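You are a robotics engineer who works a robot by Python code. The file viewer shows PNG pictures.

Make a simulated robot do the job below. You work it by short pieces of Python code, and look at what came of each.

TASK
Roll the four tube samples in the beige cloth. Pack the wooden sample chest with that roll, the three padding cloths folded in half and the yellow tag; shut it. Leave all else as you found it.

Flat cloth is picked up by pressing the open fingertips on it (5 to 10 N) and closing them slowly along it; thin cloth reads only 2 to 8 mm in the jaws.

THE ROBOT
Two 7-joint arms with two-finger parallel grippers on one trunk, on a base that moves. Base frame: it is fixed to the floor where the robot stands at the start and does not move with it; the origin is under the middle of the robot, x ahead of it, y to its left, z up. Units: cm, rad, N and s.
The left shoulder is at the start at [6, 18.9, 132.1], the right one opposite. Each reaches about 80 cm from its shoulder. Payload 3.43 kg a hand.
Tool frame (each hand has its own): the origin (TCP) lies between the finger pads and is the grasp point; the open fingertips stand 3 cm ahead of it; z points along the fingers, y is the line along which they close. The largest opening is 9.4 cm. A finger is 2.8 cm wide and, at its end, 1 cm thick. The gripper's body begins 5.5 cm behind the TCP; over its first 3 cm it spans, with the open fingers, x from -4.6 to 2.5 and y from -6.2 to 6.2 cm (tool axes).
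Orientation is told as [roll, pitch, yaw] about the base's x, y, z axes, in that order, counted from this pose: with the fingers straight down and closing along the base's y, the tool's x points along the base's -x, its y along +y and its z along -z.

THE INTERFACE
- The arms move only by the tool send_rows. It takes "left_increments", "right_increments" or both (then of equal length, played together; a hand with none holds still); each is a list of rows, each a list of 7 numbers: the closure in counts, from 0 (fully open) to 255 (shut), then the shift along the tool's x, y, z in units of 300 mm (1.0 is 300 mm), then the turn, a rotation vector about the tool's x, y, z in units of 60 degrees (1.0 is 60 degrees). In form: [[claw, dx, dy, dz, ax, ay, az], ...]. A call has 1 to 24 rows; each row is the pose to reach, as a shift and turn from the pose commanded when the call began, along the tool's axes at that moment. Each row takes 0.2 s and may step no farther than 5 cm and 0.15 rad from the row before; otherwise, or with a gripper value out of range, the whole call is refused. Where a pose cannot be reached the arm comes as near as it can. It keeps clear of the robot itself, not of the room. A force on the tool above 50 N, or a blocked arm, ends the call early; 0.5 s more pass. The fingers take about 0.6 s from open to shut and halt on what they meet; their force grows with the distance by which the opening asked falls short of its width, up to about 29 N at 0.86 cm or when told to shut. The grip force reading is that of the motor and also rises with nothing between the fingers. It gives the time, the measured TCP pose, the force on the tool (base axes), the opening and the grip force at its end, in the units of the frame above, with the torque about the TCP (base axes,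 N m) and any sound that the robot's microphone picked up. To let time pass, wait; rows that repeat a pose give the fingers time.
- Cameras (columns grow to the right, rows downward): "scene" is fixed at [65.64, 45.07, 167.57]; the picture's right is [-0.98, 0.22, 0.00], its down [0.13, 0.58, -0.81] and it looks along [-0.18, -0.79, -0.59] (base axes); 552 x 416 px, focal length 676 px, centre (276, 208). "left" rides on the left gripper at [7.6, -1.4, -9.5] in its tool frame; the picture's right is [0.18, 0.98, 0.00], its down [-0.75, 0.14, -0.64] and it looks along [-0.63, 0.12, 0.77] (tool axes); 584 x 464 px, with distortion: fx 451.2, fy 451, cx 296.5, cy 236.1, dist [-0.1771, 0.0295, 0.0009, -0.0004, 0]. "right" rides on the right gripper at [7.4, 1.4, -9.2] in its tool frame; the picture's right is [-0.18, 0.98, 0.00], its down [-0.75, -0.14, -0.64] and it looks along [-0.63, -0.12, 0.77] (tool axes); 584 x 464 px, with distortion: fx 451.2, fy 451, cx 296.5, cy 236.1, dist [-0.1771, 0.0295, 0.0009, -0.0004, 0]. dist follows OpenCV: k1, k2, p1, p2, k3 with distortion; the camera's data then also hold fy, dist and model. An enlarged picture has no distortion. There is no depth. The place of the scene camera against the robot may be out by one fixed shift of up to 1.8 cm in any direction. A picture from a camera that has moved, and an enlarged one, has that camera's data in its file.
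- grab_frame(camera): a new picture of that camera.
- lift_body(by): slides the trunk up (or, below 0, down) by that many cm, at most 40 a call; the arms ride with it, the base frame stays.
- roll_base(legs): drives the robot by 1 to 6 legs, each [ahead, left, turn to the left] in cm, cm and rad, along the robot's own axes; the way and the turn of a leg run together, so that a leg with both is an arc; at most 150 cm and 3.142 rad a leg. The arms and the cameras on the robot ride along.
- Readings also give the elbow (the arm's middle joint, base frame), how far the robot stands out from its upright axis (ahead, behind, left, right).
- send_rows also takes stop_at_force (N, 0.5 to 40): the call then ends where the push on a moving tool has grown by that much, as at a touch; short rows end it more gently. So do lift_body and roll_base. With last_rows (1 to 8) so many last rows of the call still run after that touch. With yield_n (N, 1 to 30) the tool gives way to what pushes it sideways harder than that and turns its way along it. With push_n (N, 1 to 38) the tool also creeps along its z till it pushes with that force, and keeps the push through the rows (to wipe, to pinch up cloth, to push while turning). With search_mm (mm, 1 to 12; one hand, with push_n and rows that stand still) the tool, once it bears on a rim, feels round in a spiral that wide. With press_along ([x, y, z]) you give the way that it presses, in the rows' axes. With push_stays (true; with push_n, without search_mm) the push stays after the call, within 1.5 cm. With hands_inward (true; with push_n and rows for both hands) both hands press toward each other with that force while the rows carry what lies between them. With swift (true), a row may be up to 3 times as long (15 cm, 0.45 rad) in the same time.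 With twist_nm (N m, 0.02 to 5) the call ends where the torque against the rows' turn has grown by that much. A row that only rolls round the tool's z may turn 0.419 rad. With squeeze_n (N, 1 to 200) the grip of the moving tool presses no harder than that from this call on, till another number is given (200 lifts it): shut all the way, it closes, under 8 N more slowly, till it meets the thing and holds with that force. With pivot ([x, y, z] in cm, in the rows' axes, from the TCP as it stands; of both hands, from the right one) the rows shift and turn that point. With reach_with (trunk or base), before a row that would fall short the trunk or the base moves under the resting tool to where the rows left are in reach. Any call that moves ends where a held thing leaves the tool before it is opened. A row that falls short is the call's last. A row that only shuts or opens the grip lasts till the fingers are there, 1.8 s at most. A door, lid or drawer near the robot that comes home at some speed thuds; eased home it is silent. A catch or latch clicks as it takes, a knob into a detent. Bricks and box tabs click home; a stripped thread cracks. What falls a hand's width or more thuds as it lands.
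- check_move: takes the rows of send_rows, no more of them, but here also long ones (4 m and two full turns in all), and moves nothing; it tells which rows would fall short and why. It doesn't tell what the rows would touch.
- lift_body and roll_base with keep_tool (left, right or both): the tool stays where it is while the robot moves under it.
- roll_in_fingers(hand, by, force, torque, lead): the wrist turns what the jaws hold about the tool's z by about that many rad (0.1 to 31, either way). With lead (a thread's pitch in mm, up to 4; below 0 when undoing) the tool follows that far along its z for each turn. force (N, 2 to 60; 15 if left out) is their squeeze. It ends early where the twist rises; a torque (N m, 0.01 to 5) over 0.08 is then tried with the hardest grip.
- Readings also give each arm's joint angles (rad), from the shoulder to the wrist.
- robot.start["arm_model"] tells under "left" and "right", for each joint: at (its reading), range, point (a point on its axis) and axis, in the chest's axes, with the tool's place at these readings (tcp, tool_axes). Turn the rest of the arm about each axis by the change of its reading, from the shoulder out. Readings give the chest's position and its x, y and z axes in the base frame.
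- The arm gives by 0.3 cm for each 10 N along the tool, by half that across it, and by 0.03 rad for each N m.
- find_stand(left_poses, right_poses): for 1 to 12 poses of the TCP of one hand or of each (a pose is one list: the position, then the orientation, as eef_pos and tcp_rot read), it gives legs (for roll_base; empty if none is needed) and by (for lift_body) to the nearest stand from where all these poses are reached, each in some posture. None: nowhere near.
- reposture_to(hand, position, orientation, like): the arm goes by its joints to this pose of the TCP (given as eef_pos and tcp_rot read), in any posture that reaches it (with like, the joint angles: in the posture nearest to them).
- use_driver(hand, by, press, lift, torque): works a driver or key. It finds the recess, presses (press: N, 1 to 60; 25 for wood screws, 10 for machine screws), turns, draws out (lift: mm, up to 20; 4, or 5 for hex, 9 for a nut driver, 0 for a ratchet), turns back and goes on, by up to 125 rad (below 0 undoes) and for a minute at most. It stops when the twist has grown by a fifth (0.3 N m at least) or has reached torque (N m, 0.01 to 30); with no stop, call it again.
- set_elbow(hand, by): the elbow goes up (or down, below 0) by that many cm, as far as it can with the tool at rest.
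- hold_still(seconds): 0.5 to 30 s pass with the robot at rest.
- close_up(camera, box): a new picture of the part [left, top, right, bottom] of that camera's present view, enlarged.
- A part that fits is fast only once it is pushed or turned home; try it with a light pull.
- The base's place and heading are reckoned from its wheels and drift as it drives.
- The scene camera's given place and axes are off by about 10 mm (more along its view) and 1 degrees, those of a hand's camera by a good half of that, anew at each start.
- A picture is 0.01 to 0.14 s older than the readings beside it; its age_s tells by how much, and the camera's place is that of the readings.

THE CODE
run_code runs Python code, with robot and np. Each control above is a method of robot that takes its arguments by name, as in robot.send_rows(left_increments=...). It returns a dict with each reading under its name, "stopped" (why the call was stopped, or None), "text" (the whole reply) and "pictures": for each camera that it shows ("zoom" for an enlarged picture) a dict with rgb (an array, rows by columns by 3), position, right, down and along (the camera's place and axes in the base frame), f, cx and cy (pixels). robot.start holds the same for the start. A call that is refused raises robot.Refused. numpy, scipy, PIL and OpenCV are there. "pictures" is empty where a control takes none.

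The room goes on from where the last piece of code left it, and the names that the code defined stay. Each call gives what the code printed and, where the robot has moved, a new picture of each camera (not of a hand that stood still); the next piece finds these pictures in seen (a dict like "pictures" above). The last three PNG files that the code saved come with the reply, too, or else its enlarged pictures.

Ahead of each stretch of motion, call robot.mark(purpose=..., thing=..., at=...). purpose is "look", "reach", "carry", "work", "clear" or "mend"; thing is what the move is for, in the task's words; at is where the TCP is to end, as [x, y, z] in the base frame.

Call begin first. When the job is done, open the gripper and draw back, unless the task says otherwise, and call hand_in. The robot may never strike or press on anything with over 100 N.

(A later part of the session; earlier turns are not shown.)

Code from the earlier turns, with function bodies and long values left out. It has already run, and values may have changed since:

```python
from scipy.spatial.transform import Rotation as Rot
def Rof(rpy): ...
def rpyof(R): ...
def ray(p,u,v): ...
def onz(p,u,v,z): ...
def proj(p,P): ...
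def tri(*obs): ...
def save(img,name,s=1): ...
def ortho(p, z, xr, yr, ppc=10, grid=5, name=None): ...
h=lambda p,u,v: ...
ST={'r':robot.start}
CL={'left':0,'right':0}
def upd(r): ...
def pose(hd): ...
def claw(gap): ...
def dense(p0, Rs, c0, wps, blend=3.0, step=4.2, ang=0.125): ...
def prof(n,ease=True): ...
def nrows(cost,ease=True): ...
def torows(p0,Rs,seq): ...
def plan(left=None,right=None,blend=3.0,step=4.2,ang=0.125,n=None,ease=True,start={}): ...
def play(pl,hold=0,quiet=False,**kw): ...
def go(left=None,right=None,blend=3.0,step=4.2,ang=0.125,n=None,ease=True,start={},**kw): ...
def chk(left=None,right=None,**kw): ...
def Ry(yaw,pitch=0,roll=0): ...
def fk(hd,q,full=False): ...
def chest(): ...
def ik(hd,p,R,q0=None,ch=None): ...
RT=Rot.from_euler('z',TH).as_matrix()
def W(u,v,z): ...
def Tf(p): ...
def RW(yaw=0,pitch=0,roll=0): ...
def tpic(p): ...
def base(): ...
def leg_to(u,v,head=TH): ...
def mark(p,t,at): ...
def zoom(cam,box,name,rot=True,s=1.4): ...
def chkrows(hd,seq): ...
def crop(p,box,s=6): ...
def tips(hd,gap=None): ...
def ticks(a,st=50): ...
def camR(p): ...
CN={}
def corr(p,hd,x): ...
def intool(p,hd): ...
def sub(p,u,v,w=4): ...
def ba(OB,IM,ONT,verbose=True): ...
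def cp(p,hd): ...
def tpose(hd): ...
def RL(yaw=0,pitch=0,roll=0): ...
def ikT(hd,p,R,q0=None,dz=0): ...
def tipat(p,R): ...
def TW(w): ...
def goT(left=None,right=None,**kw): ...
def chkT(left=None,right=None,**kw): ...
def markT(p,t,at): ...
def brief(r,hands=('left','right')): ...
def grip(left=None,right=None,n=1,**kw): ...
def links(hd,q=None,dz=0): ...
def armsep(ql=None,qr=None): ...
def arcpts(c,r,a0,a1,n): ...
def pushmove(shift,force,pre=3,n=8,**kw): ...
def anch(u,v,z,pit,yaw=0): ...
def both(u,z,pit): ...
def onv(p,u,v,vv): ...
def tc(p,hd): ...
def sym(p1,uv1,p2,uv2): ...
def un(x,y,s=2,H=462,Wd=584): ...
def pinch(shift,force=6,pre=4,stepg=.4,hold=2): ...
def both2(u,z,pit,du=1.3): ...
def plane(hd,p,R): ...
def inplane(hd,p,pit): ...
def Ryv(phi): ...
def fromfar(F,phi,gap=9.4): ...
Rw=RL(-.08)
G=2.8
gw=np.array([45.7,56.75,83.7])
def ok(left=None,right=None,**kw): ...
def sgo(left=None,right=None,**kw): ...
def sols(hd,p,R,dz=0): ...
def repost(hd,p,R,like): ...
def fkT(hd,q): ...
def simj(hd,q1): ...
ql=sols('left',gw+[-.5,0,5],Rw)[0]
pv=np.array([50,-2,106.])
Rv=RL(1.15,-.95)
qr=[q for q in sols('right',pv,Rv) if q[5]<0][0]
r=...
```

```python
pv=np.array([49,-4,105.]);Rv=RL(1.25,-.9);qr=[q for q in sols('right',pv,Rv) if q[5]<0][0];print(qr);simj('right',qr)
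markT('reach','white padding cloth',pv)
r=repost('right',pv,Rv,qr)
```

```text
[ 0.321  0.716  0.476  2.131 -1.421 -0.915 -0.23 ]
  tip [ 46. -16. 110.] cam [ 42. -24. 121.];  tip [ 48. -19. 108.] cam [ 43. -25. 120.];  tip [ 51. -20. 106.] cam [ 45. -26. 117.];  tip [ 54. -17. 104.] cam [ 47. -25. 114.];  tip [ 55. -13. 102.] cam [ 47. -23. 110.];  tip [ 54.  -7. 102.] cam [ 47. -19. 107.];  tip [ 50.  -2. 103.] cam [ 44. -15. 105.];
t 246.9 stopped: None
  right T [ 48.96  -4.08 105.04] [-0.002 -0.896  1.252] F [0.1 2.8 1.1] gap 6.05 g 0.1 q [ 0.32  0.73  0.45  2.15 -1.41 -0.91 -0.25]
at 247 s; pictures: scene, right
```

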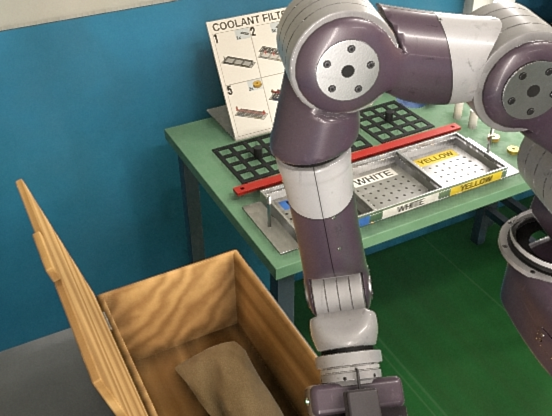

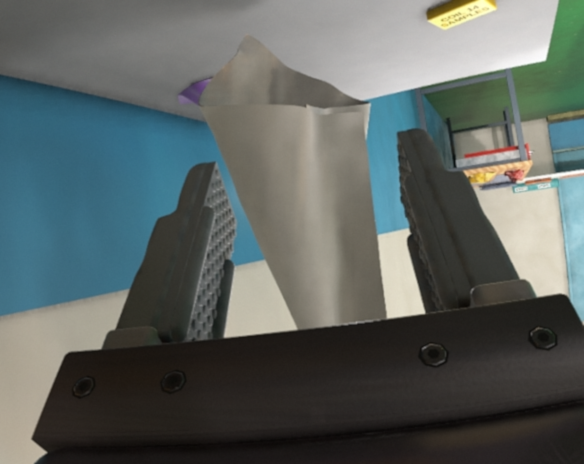

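```python
R22=seen['right'];zc=zoom('right',[180,20,400,200],'a.png',rot=True,s=2)
zoom('left',[170,0,420,220],'b.png',rot=True,s=1.4);
c=cp(R22,'right');print(c['position'])
for uv in [(371,102),(307,106),(203,108),(249,35)]: print(uv,[onv(c,*uv,vv_).round(1) for vv_ in (14,19,24)])
```

```text
[ 43.603 -16.529 104.81 ]
(371, 102) [array([50.8, 14. , 97. ]), array([52. , 19. , 95.7]), array([53.2, 24. , 94.5])]
(307, 106) [array([55.6, 14. , 96.2]), array([57.5, 19. , 94.8]), array([59.5, 24. , 93.3])]
(203, 108) [array([64.7, 14. , 94. ]), array([68.1, 19. , 92.2]), array([71.6, 24. , 90.5])]
(249, 35) [array([59.5, 14. , 89.3]), array([62.1, 19. , 86.8]), array([64.7, 24. , 84.3])]
at 249 s; pictures: a.png, b.png
```

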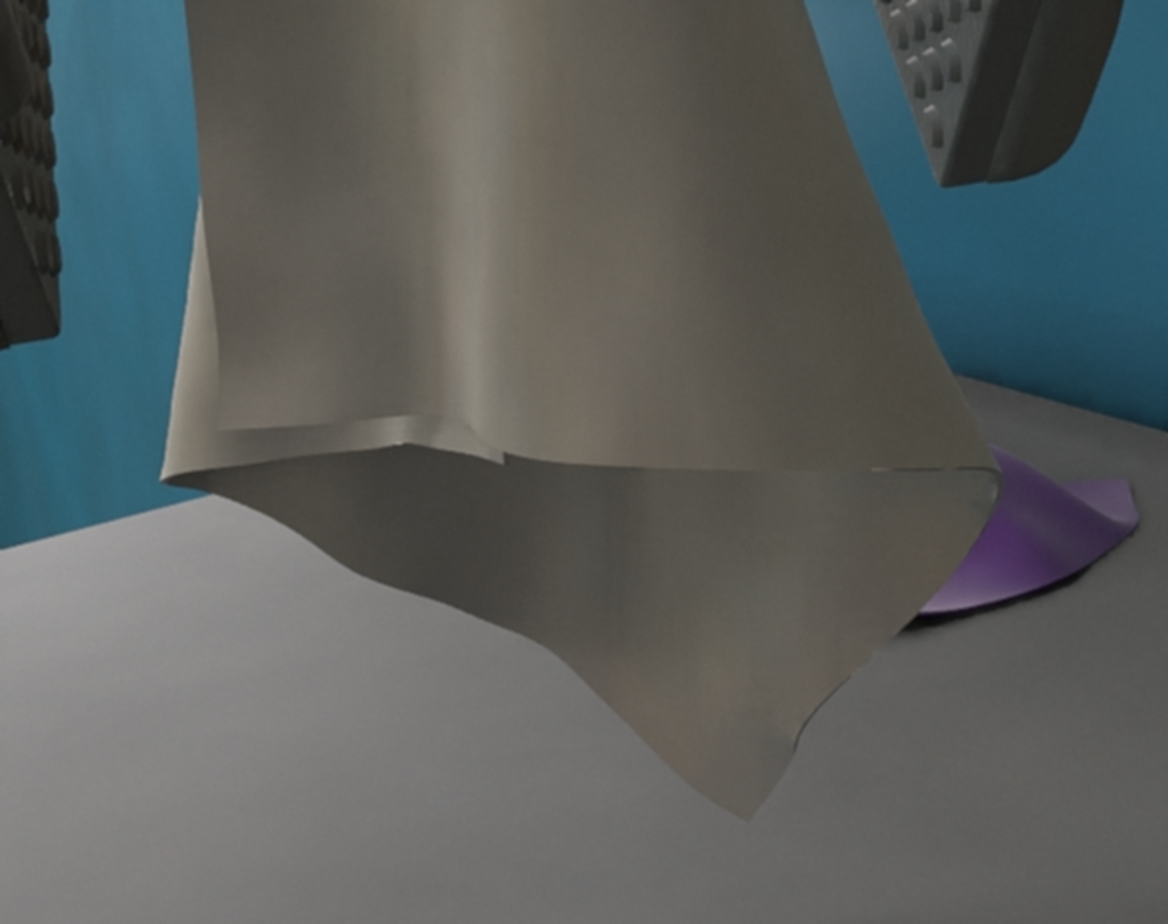

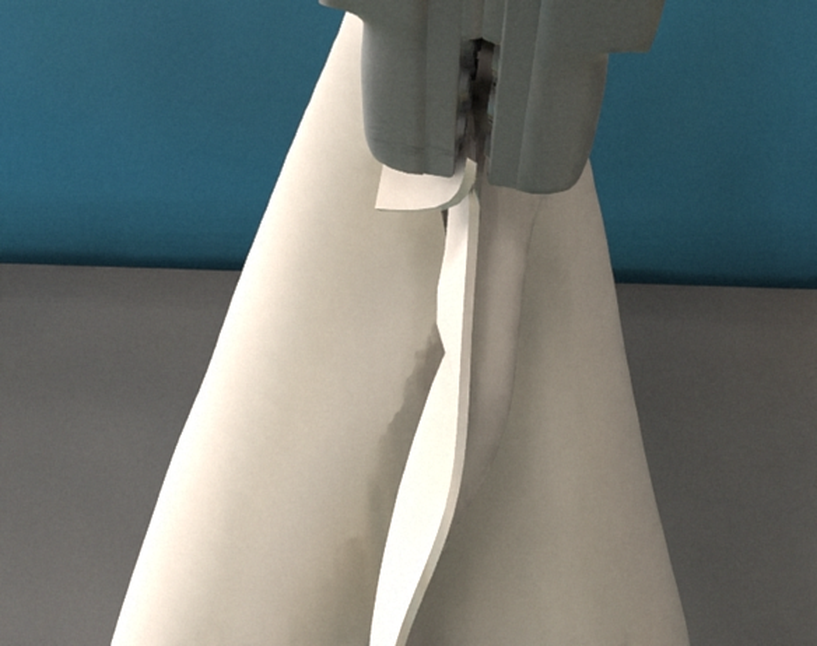

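```python
def pt(hd,loc):
    p,R=tpose(hd);return p+R@np.array(loc,float)
def at(P,R,loc): return np.array(P,float)-R@np.array(loc,float)
AL=np.array([-1.4,0,3.]);A0=pt('left',AL);print(A0)
Rl=RL(.55,-.4);lw=[(at(A0,Rl,AL),Rl,0)]
Ra=RL(.8,-1.05);cg=np.array([57.4,12.7,97]);rw=[(cg-15*Ra[:,2],Ra,4)]
markT('reach','white padding cloth',rw[0][0])
r=sgo(lw,rw,ang=.1);print(armsep())
zc=zoom('right',[150,0,450,240],'a.png',rot=True,s=1.8)
```

```text
[ 58.558  19.7   119.712]
t 251.0 stopped: None
  left T [ 56.39  18.49 121.97] [-0.012 -0.4    0.549] F [-0.4  0.2  0. ] gap 0.24 g 28.5 q [-0.39  0.24  0.08  2.15 -0.68  0.51  1.49]
  right T [ 48.33   3.36 104.52] [ 0.012 -1.054  0.786] F [0.1 2.8 1.7] gap 4.05 g 0.1 q [-0.13  0.77  0.74  2.19 -0.56 -1.51 -0.32]
(np.float64(22.6), array([ 49.,  15., 141.]), array([ 47.,  -8., 139.]))
at 251 s; pictures: scene, right, left, a.png
```

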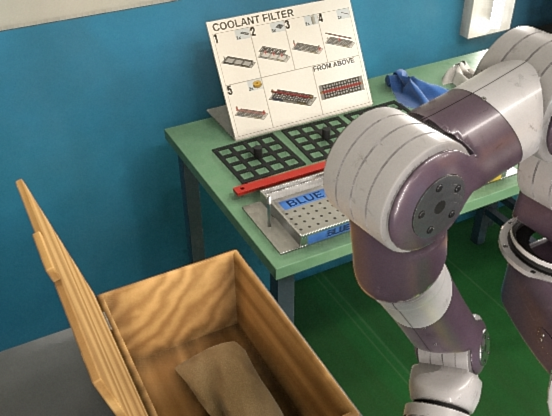

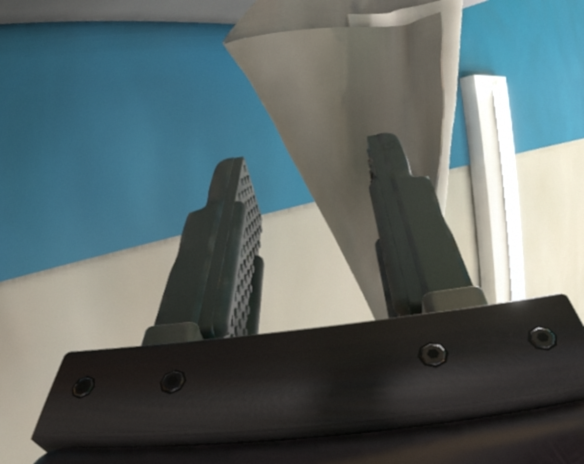

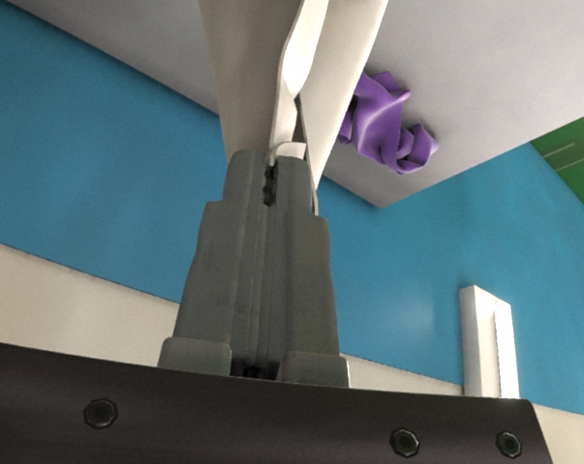

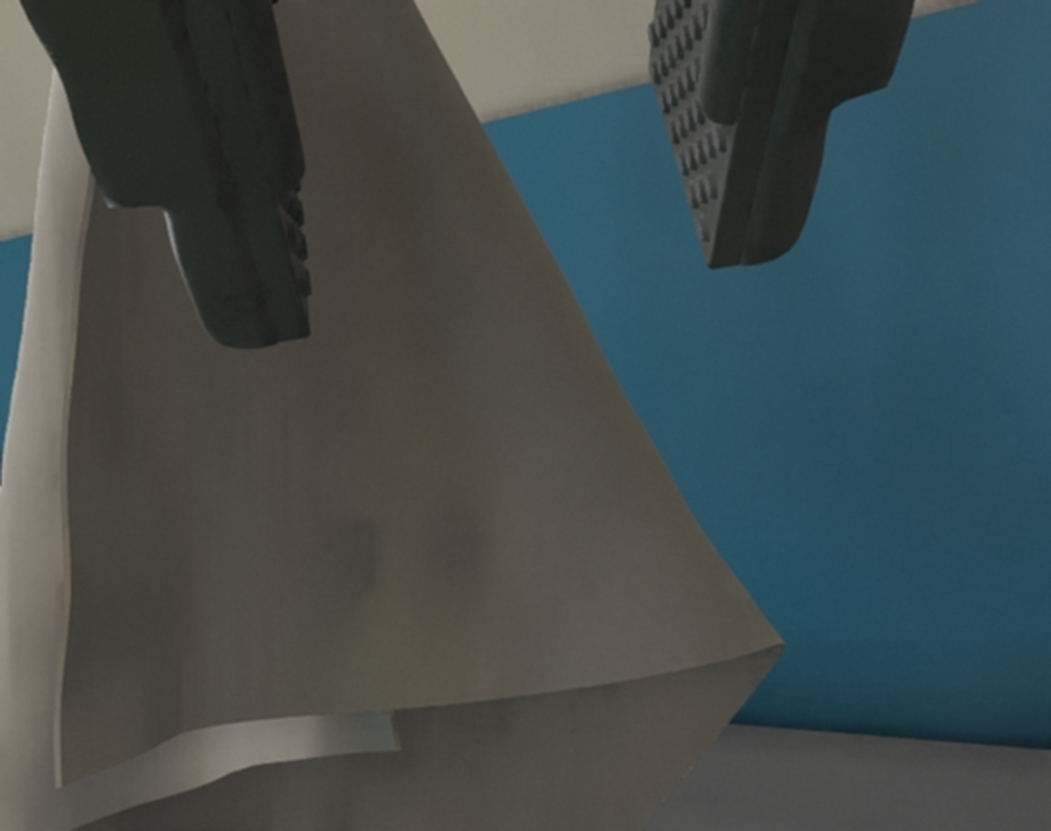

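```python
def rotpic(p,c,ang,shift=(0,0,0)):
    Q=Rot.from_euler('z',ang).as_matrix();q=dict(p);q['position']=Q@(p['position']-c)+c+np.array(shift)
    for k in('right','down','along'):q[k]=Q@p[k]
    return q
zc2=cp(zc,'right')
c1=rotpic(cp(R22,'right'),A0,.74)
for n,(a,b_) in dict(W2=((365.5,110.5),(58,788)),inner=((306.5,106.3),(400,749)),fold=((203,108),(785,645))).items():
    X,e=tri((c1,*a),(zc2,*un(*b_,1.8)));print(n,X.round(1),e,np.linalg.norm(X-A0).round(1))
save(crop(R22,(290,90,380,150),9),'a.png')
zoom('right',[330,0,480,130],'b.png',rot=True,s=1.5);
```

```text
W2 [52.4 19.3 95.1] [0.14, 0.14] 25.4
inner [58.5 17.6 94.3] [0.72, 0.72] 25.5
fold [67.5 14.4 94.2] [1.27, 1.27] 27.5
at 254 s; pictures: a.png, b.png
```

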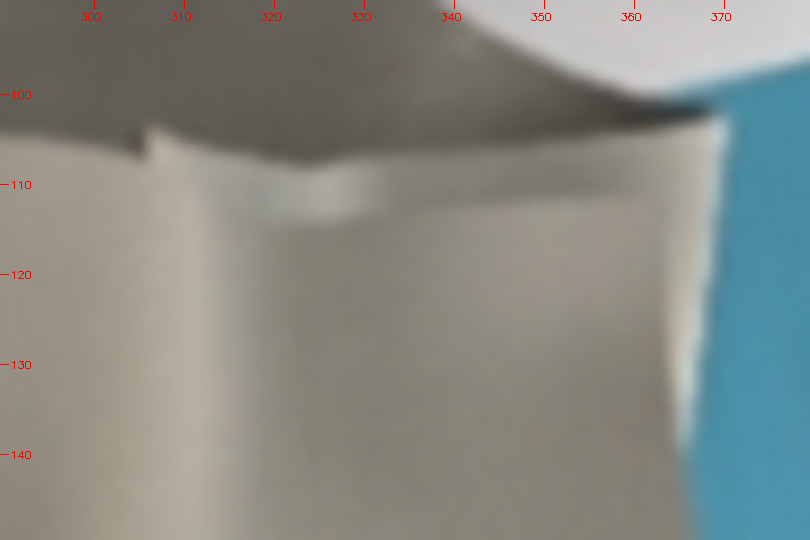

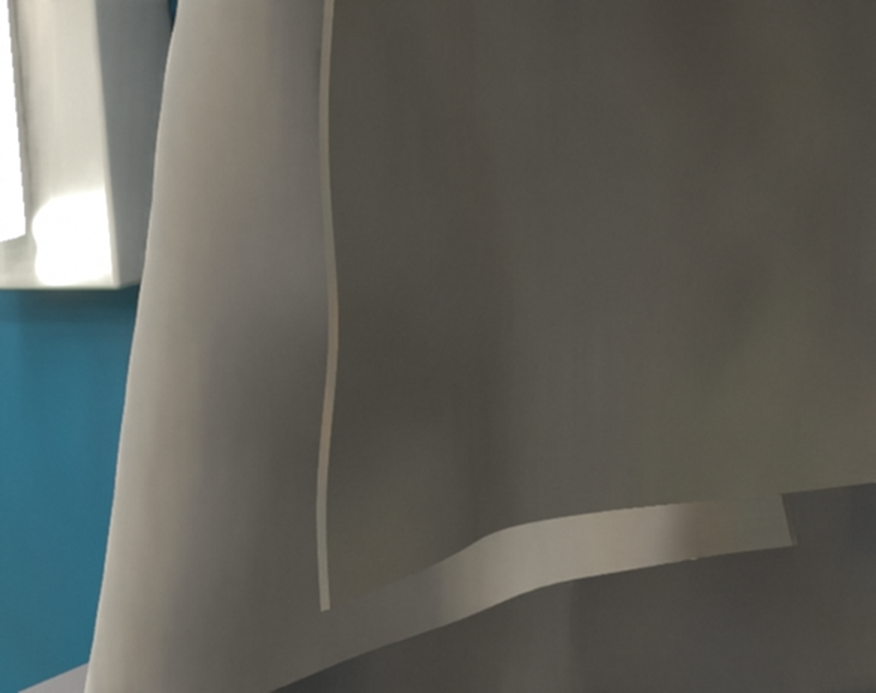

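```python
Rl=RL(1.0,-.35);A1=A0+[1,0,1.5];lw=[(at(A1,Rl,AL),Rl,0)]
r=sgo(lw,None,ang=.07)
r=upd(robot.hold_still(seconds=1))
zc3=zoom('right',[250,0,500,200],'a.png',rot=True,s=1.8)
```

```text
t 255.8 stopped: None
  left T [ 58.31  17.69 123.54] [ 0.005 -0.356  1.   ] F [-0.4  0.3  0.3] gap 0.2 g 28.4 q [-0.41  0.38  0.02  1.92 -0.49  0.83  1.74]
at 257 s; pictures: scene, left, a.png
```

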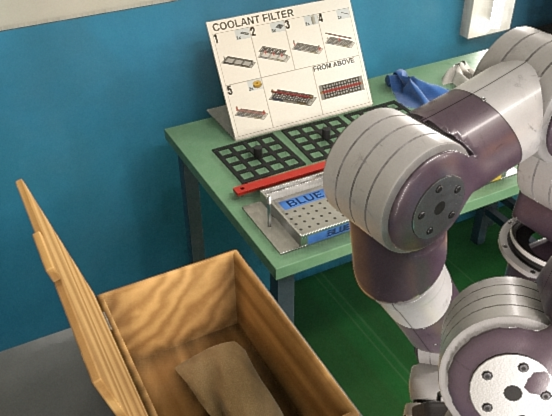

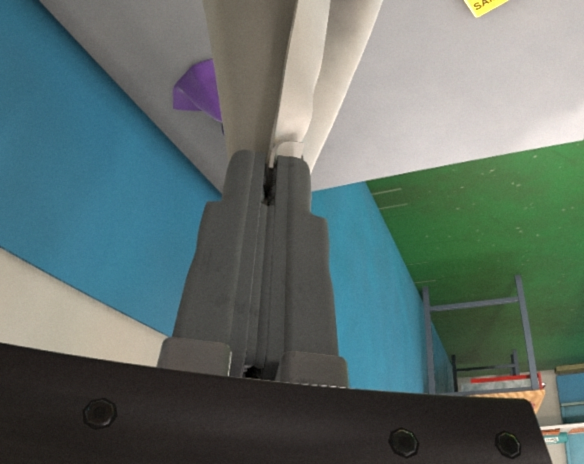

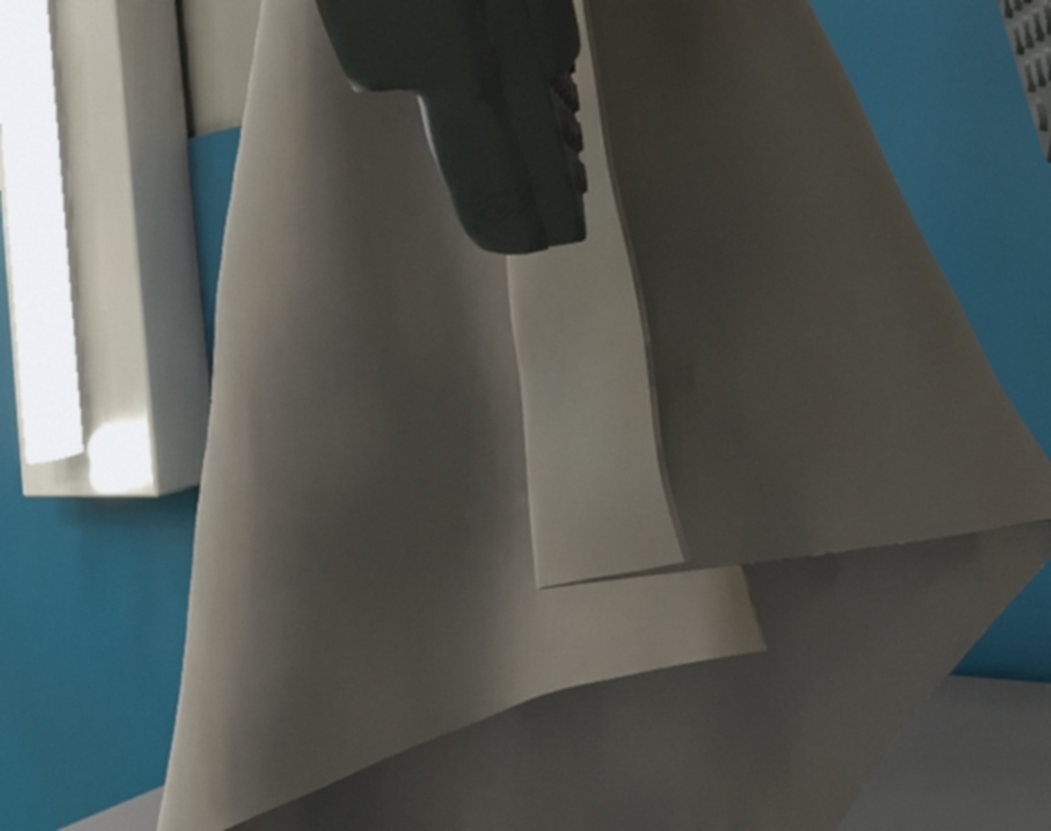

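```python
z3c=cp(zc3,'right');c2=rotpic(zc2,A0,.45,(1,0,1.5));c1=rotpic(cp(R22,'right'),A0,1.19,(1,0,1.5))
print('W2',tri((z3c,*un(685,562,1.8)),(c2,*un(58,788,1.8))),tri((z3c,*un(685,562,1.8)),(c1,364,111)),tri((c2,*un(58,788,1.8)),(c1,364,111)))
print('bend',tri((z3c,*un(540,588,1.8)),(c2,*un(200,731,1.8))),tri((z3c,*un(540,588,1.8)),(c1,325,113.5)))
print('inner',tri((z3c,*un(765,650,1.8)),(c2,*un(400,749,1.8))),tri((z3c,*un(765,650,1.8)),(c1,306,104)))
o,d=ray(z3c,*un(685,562,1.8));print(o,[((o+d*t).round(1),np.linalg.norm(o+d*t-A1).round(1)) for t in (18,20,22,24)])
```

```text
W2 (array([53.82 , 11.883, 97.544]), [0.1, 0.1]) (array([56.539, 14.987, 97.012]), [0.41, 0.41]) (array([54.169, 16.8  , 96.564]), [0.16, 0.16])
bend (array([57.036, 19.075, 96.044]), [0.04, 0.04]) (array([56.959, 19.061, 96.277]), [0.27, 0.27])
inner (array([60.484, 17.518, 94.541]), [0.56, 0.56]) (array([60.335, 17.707, 95.134]), [1.18, 1.18])
[ 38.173  -5.305 102.109] [(array([50.1,  7.7, 98.6]), np.float64(27.3)), (array([51.4,  9.2, 98.2]), np.float64(26.6)), (array([52.7, 10.6, 97.8]), np.float64(26.0)), (array([54. , 12.1, 97.4]), np.float64(25.6))]
at 257 s; pictures: none, as the robot has not moved
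```

```python
Ra=RL(1.3,-1.15);cg=np.array([55.3,13.5,97.6]);rw=[(cg-12*Ra[:,2],Ra,3.5)]
r=sgo(None,rw,step=3)
zc4=zoom('right',[180,0,430,200],'a.png',rot=True,s=1.8)
```

```text
t 259.4 stopped: None
  right T [ 52.51   3.04 102.62] [-0.002 -1.147  1.303] F [0.5 3.8 1.6] gap 3.47 g 0.0 q [ 0.13  0.93  0.52  1.87 -1.34 -1.18 -0.2 ]
at 259 s; pictures: scene, right, a.png
```

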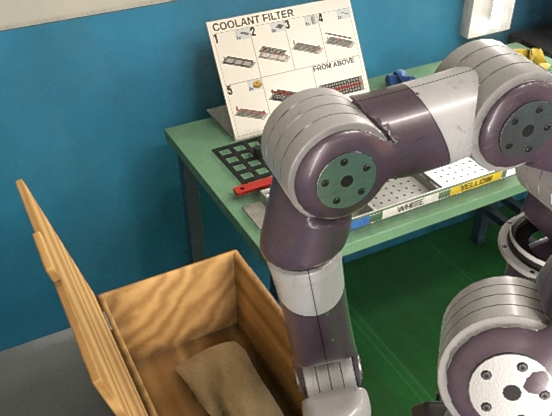

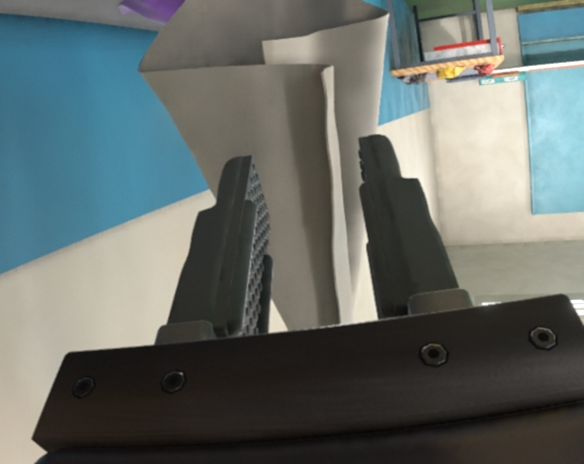

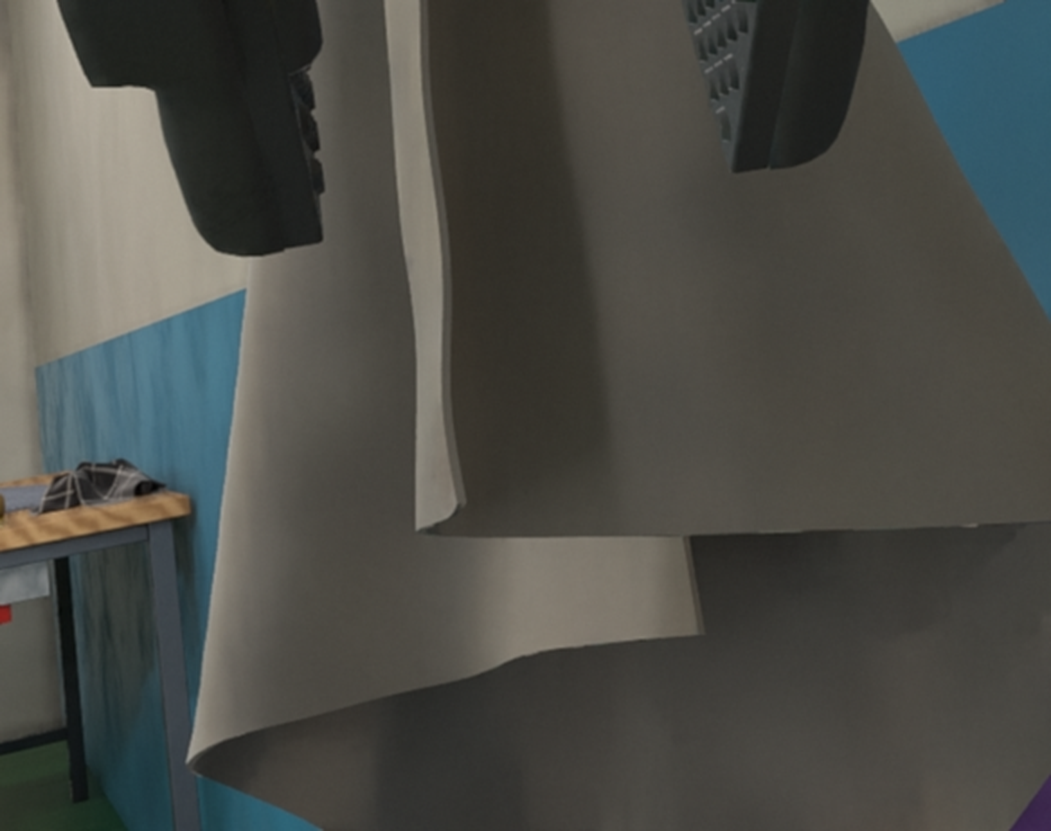

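```python
z4c=cp(zc4,'right')
W2,e=tri((z3c,*un(685,562,1.8)),(z4c,*un(463,503,1.8)));print('W2',W2,e,np.linalg.norm(W2-A1))
B,e=tri((z3c,*un(540,588,1.8)),(z4c,*un(417,530,1.8)));print('bend',B,e,np.arctan2(*(B-W2)[1::-1]))
print('inner',tri((z3c,*un(765,650,1.8)),(z4c,*un(703,633,1.8))))
```

```text
W2 [54.007 12.052 97.424] [0.04, 0.04] 25.596017133256243
bend [54.293 15.504 96.933] [0.04, 0.04] 1.488062931953028
inner (array([58.005, 14.898, 94.896]), [0.01, 0.01])
at 259 s; pictures: none, as the robot has not moved
```

```python
Ra=RL(1.45,-1.2);tipc=np.array([54.15,14.0,98.6]);gp=tipc-3*Ra[:,2]
markT('reach','white padding cloth',gp)
r=sgo(None,[(gp-4*Ra[:,2],Ra,2.6),(gp,Ra,2.6)],step=2.2,blend=1.5)
zoom('right',[200,60,420,240],'a.png',rot=True,s=1.4)
r=grip(None,0)
zoom('right',[200,60,420,240],'b.png',rot=True,s=1.4);
```

```text
t 261.3 stopped: None
  right T [53.73 11.25 99.65] [-0.003 -1.195  1.453] F [0.8 3.8 1.4] gap 2.69 g 0.0 q [-0.12  1.1   0.46  1.66 -1.3  -1.22 -0.09]
t 261.9 stopped: None
  right T [53.68 11.17 99.68] [-0.002 -1.195  1.451] F [0.8 3.8 1.5] gap 0.2 g 29.2 q [-0.12  1.1   0.47  1.66 -1.3  -1.22 -0.09]
at 262 s; pictures: scene, right, a.png, b.png
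```

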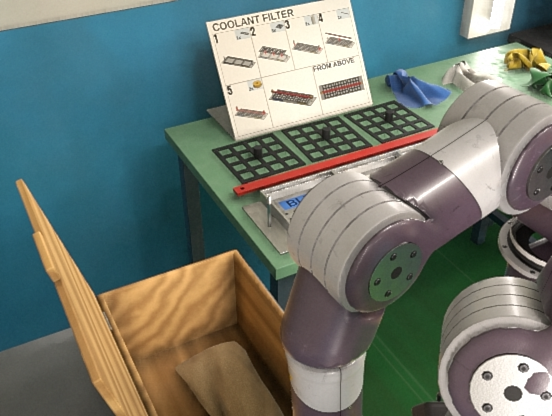

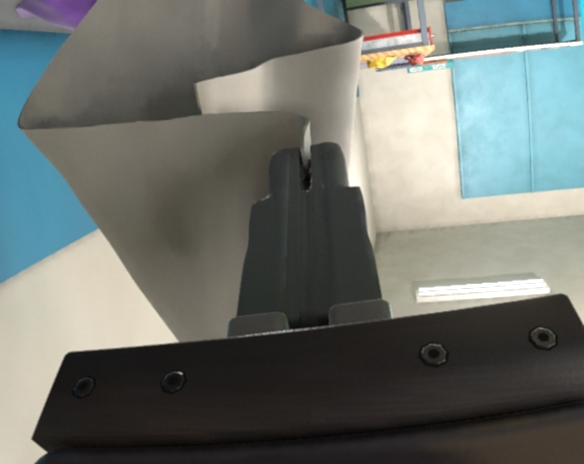

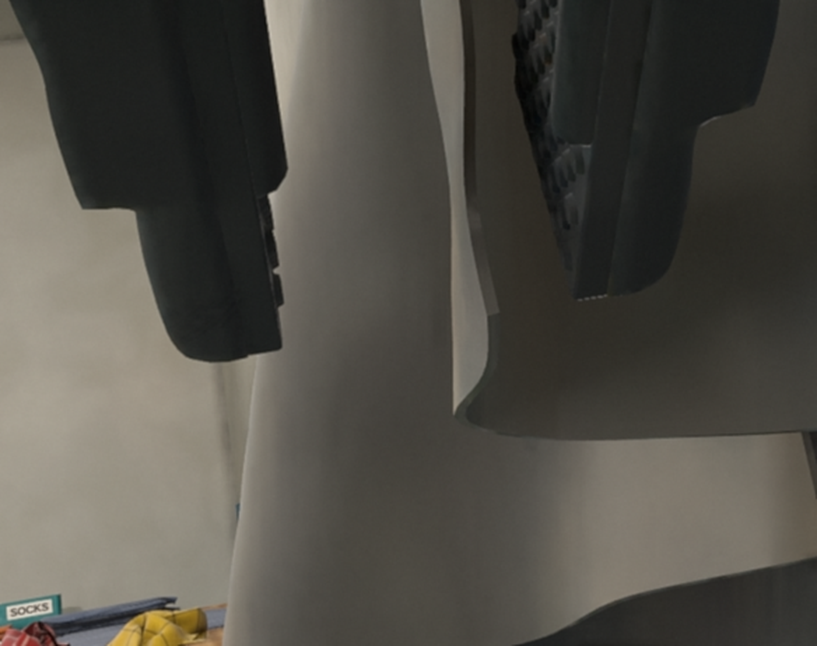

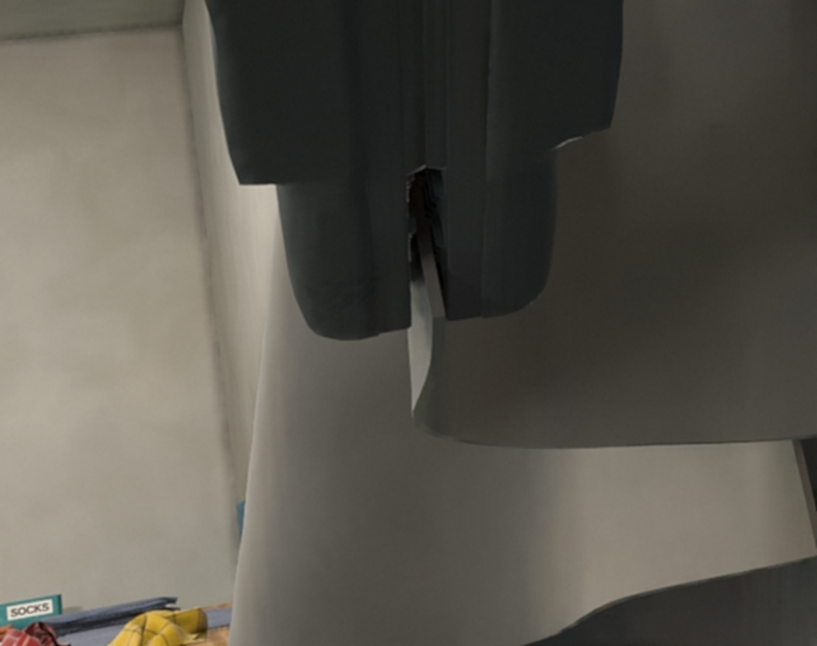

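```python
def tip(hd): return pt(hd,[0,0,3])
print(tip('left'),tip('right'),np.linalg.norm(tip('left')-tip('right')))
Rl=RL(0,-.1);Rr_=RL(np.pi/2,-.5)
lw=[(tipat([55,17,113],Rl),Rl,0)];rw=[(tipat([55,-5,113],Rr_),Rr_,0)]
markT('work','white padding cloth',lw[0][0])
r=sgo(lw,rw,step=2.5,ang=.1);print(armsep())
```

```text
[ 58.86   18.588 120.718] [54.019 13.938 98.579] 23.1342059349709
t 265.3 stopped: None
  left T [ 54.71  16.81 116.05] [-0.007 -0.1    0.   ] F [ 0.3 -3.9  0.9] gap 0.24 g 29.0 q [-0.28  0.39  0.1   2.09 -0.04  0.46  0.31]
  right T [ 55.11  -6.54 115.45] [ 0.002 -0.506  1.573] F [-0.8  6.  -0.1] gap 0.2 g 28.8 q [ 0.15  0.49  0.11  2.05 -2.35 -0.74  0.77]
(np.float64(23.3), array([ 55.,  17., 116.]), array([ 55.,  -7., 116.]))
at 265 s; pictures: scene, right, left
```

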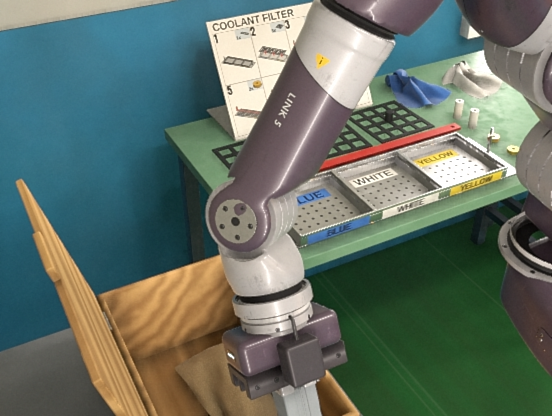

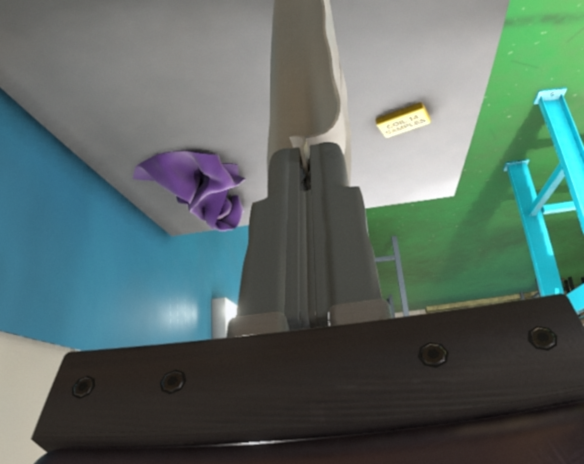

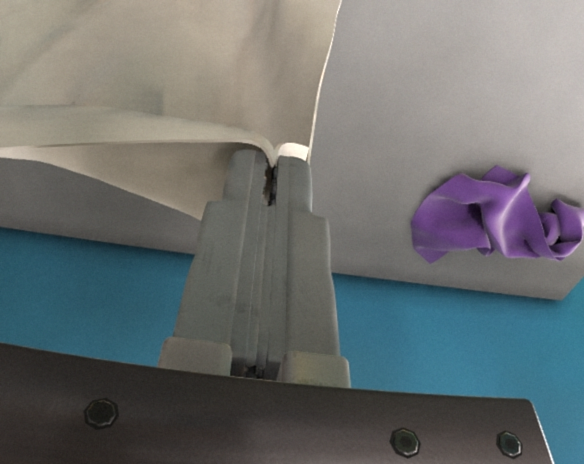

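```python
def two(u,z,pl=0,rr=0,tl=.45,vl=23.6,vr=2.2,du=0,dz=0):
    Rl=RL(0,pl);Rr_=Ryv(-rr)@RL(np.pi/2,-tl)
    return (tipat([u,vl,z],Rl),Rl,0),(tipat([u+du,vr,z+dz],Rr_),Rr_,0)
Pa=[two(47,110,0),two(43,106.5,.1),two(45.5,104.2,.1),two(50,100,.1),two(59,91.3,.1)]
markT('work','white padding cloth',Pa[-1][0][0])
r=sgo([x[0] for x in Pa[:2]],[x[1] for x in Pa[:2]],step=2.5,blend=2)
r=upd(robot.hold_still(seconds=.6))
Lq=robot.grab_frame(camera='left')['pictures']['left'];save(Lq['rgb'][::-1,::-1],'a.png',1.6)
```

```text
t 267.8 stopped: None
  left T [ 43.28  23.77 109.46] [-0.002  0.103  0.006] F [ 0.1 -1.8  0.6] gap 0.2 g 29.1 q [-0.1   0.36  0.29  2.34  0.04  0.26  0.06]
  right T [ 43.07   0.92 109.19] [-0.002 -0.454  1.568] F [-0.4  3.4  0.4] gap 0.2 g 28.8 q [-0.14  0.23  0.58  2.26 -1.56 -0.45  0.16]
at 269 s; pictures: scene, right, left, a.png
```

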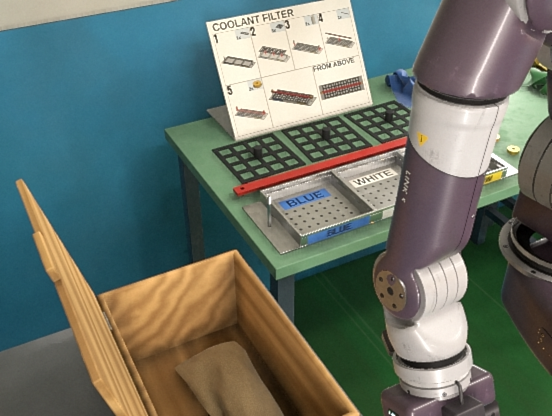

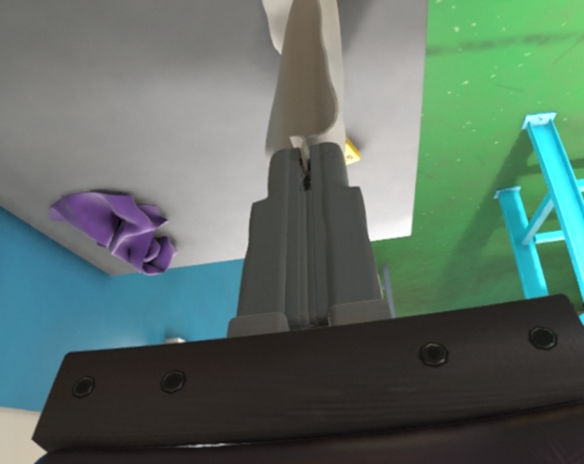

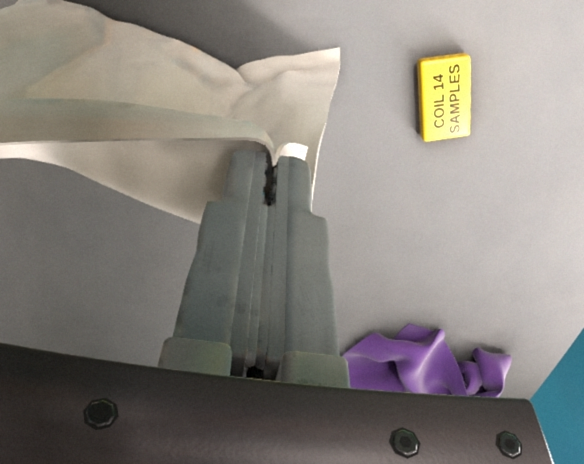

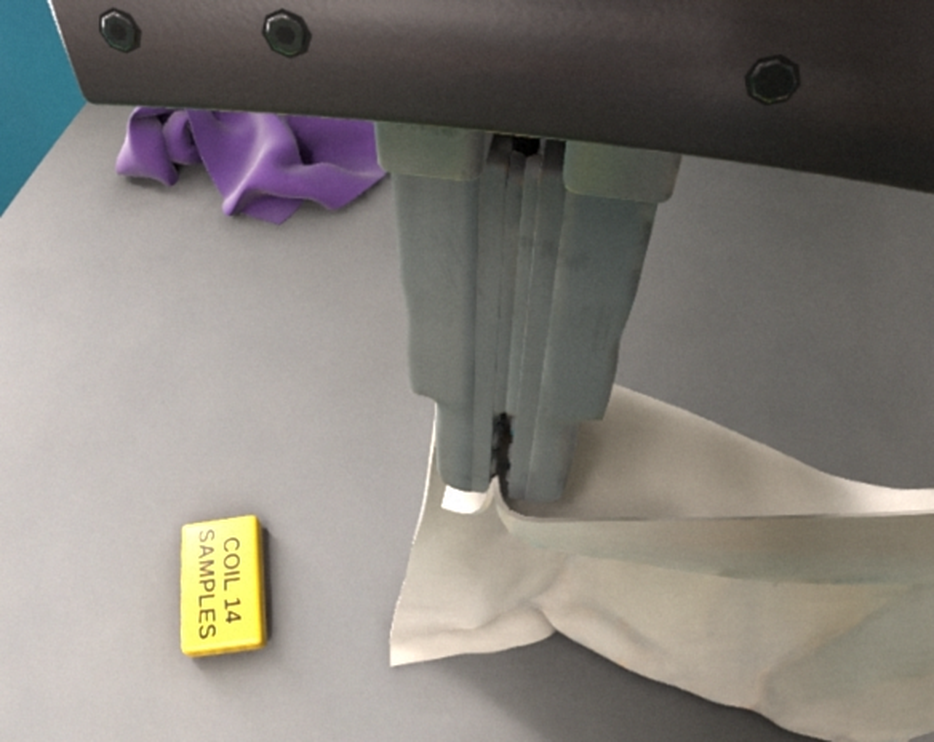

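```python
print(tri((cp(Lq,'left'),340,47),(cp(seen['right'],'right'),279,53)),onz(cp(Lq,'left'),340,47,80.5),onz(cp(Lq,'left'),240,69,80.5),onz(cp(Lq,'left'),105,18,80.5))
Pa=[two(46.5,104.6,.1),two(51.5,100.2,.1),two(60,91.6,.1)]
r=sgo([x[0] for x in Pa],[x[1] for x in Pa],step=1.6,blend=2)
```

```text
(array([45.935, 30.769, 69.284]), [1.73, 1.73]) [42.369 29.01  80.5  ] [45.742 21.059 80.5  ] [43.084  9.286 80.5  ]
t 272.5 stopped: None
  left T [60.26 23.58 94.55] [ 0.002  0.1   -0.001] F [ 0.  -1.1  0.2] gap 0.2 g 29.0 q [-0.07  1.07  0.2   1.54  0.01  0.43  0.05]
  right T [59.96  0.86 94.29] [ 0.    -0.442  1.57 ] F [-0.7  2.6  0.2] gap 0.2 g 29.5 q [-0.09  1.06  0.28  1.57 -1.94 -0.48  0.52]
at 273 s; pictures: scene, right, left
```

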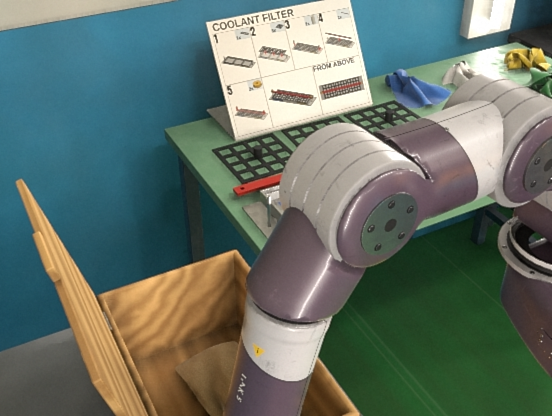

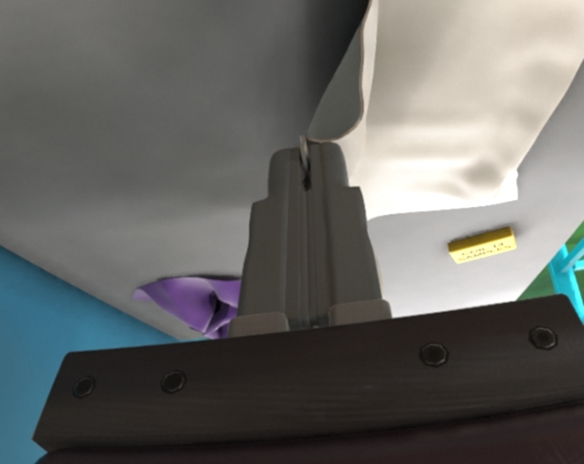

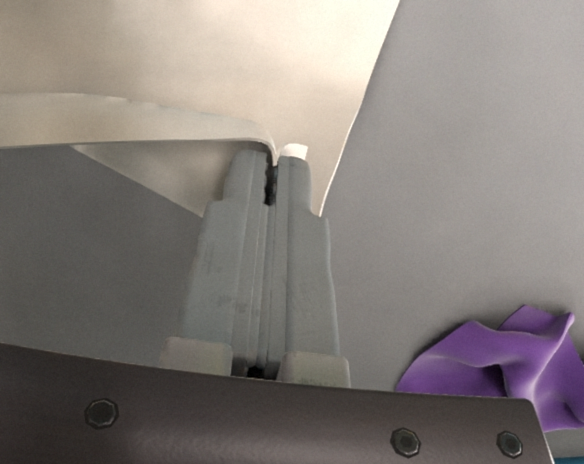

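```python
Rq=seen['right'];c=cp(Rq,'right');print([onz(c,u,v,80.1).round(1) for u,v in [(518,198),(517,168),(550,118),(583,65),(385,215)]])
print([onz(cp(seen['left'],'left'),u,v,80.3).round(1) for u,v in [(400,2),(370,80)]])
zoom('right',[340,60,584,260],'a.png',rot=True,s=1.6);
```

```text
[array([41.3, 30.4, 80.1]), array([43.1, 24.2, 80.1]), array([42.2, 17.1, 80.1]), array([41.6, 11.4, 80.1]), array([55.1, 29.9, 80.1])]
[array([54.2, 29.2, 80.3]), array([58.4, 28.7, 80.3])]
at 273 s; pictures: a.png
```

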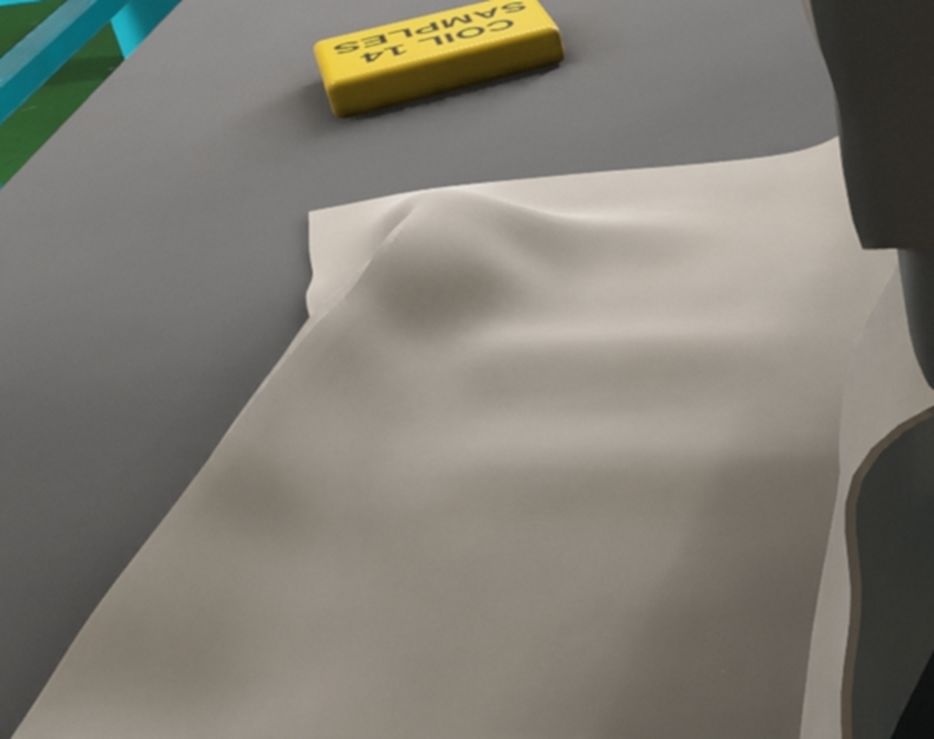

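```python
k=dict(vl=24.8,vr=3.4)
Pb=[two(56,92.4,.05,.1,**k),two(50.8,91,0,.3,.42,**k),two(46.3,86.8,0,.5,.4,**k)]
r=sgo([x[0] for x in Pb],[x[1] for x in Pb],step=1.8,blend=2)
Lq=seen['left'];print(armsep())
```

```text
t 275.2 stopped: None
  left T [46.32 24.87 89.89] [ 0.003  0.007 -0.003] F [-0.3 -0.6  0.2] gap 0.2 g 28.8 q [-0.06  1.    0.46  1.92  0.01 -0.23  0.04]
  right T [44.92  2.15 89.25] [-0.536 -0.351  1.779] F [-0.5  2.2  1. ] gap 0.2 g 29.2 q [-0.34  0.66  1.41  1.4  -0.28 -0.94 -1.1 ]
(np.float64(22.8), array([46., 25., 90.]), array([45.,  2., 89.]))
at 275 s; pictures: scene, right, left
```

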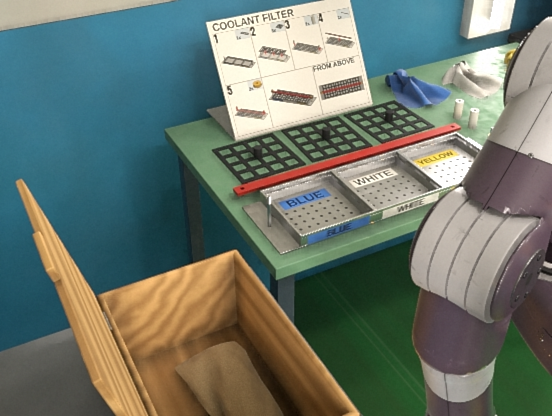

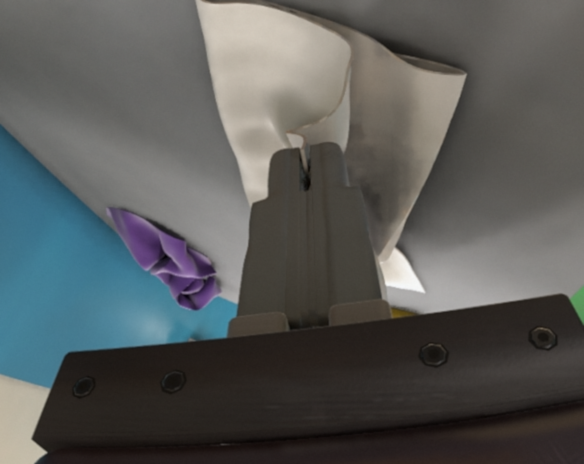

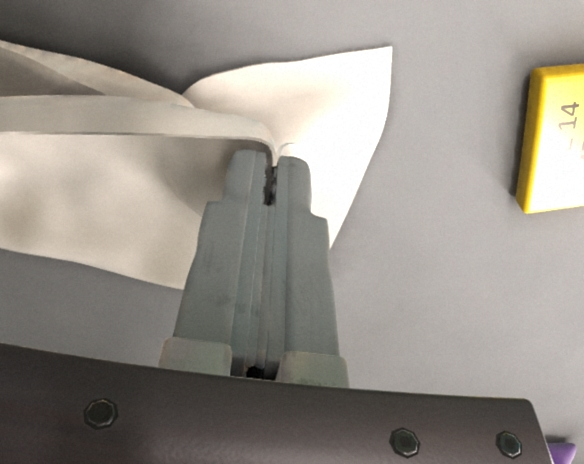

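```python
cl=cp(seen['left'],'left');cr=cp(seen['right'],'right')
print('L corner',onz(cl,392,46,80.3).round(1),'edge',[onz(cl,u,v,z).round(1) for u,v,z in [(290,60,80.3),(183,94,80.3),(90,60,80.3),(2,41,80.3),(333,248,80.3)]],'fold',onz(cl,180,290,81).round(1),onz(cl,2,250,81).round(1))
print('R corner',onz(cr,466,73,80.2).round(1),onz(cr,425,293,80.1).round(1),'fold',onz(cr,197,2,80.8).round(1),onz(cr,245,200,81).round(1),[onz(cr,u,v,80.1).round(1) for u,v in [(400,56),(420,190)]])
zoom('right',[190,0,480,220],'a.png',rot=True,s=1.6);zoom('left',[130,20,420,260],'b.png',rot=True,s=1.6);
```

```text
L corner [42.7 29.4 80.3] edge [array([44.1, 25.4, 80.3]), array([46.3, 21. , 80.3]), array([45.3, 16.9, 80.3]), array([44.8, 12.8, 80.3]), array([53.9, 29.5, 80.3])] fold [58.1 21.3 81. ] [56.9 10.7 81. ]
R corner [42.2  3.5 80.2] [41.6 30.1 80.1] fold [54.   1.6 80.8] [57.1 20.6 81. ] [array([45. ,  3.5, 80.1]), array([43.5, 13.3, 80.1])]
at 275 s; pictures: a.png, b.png
```

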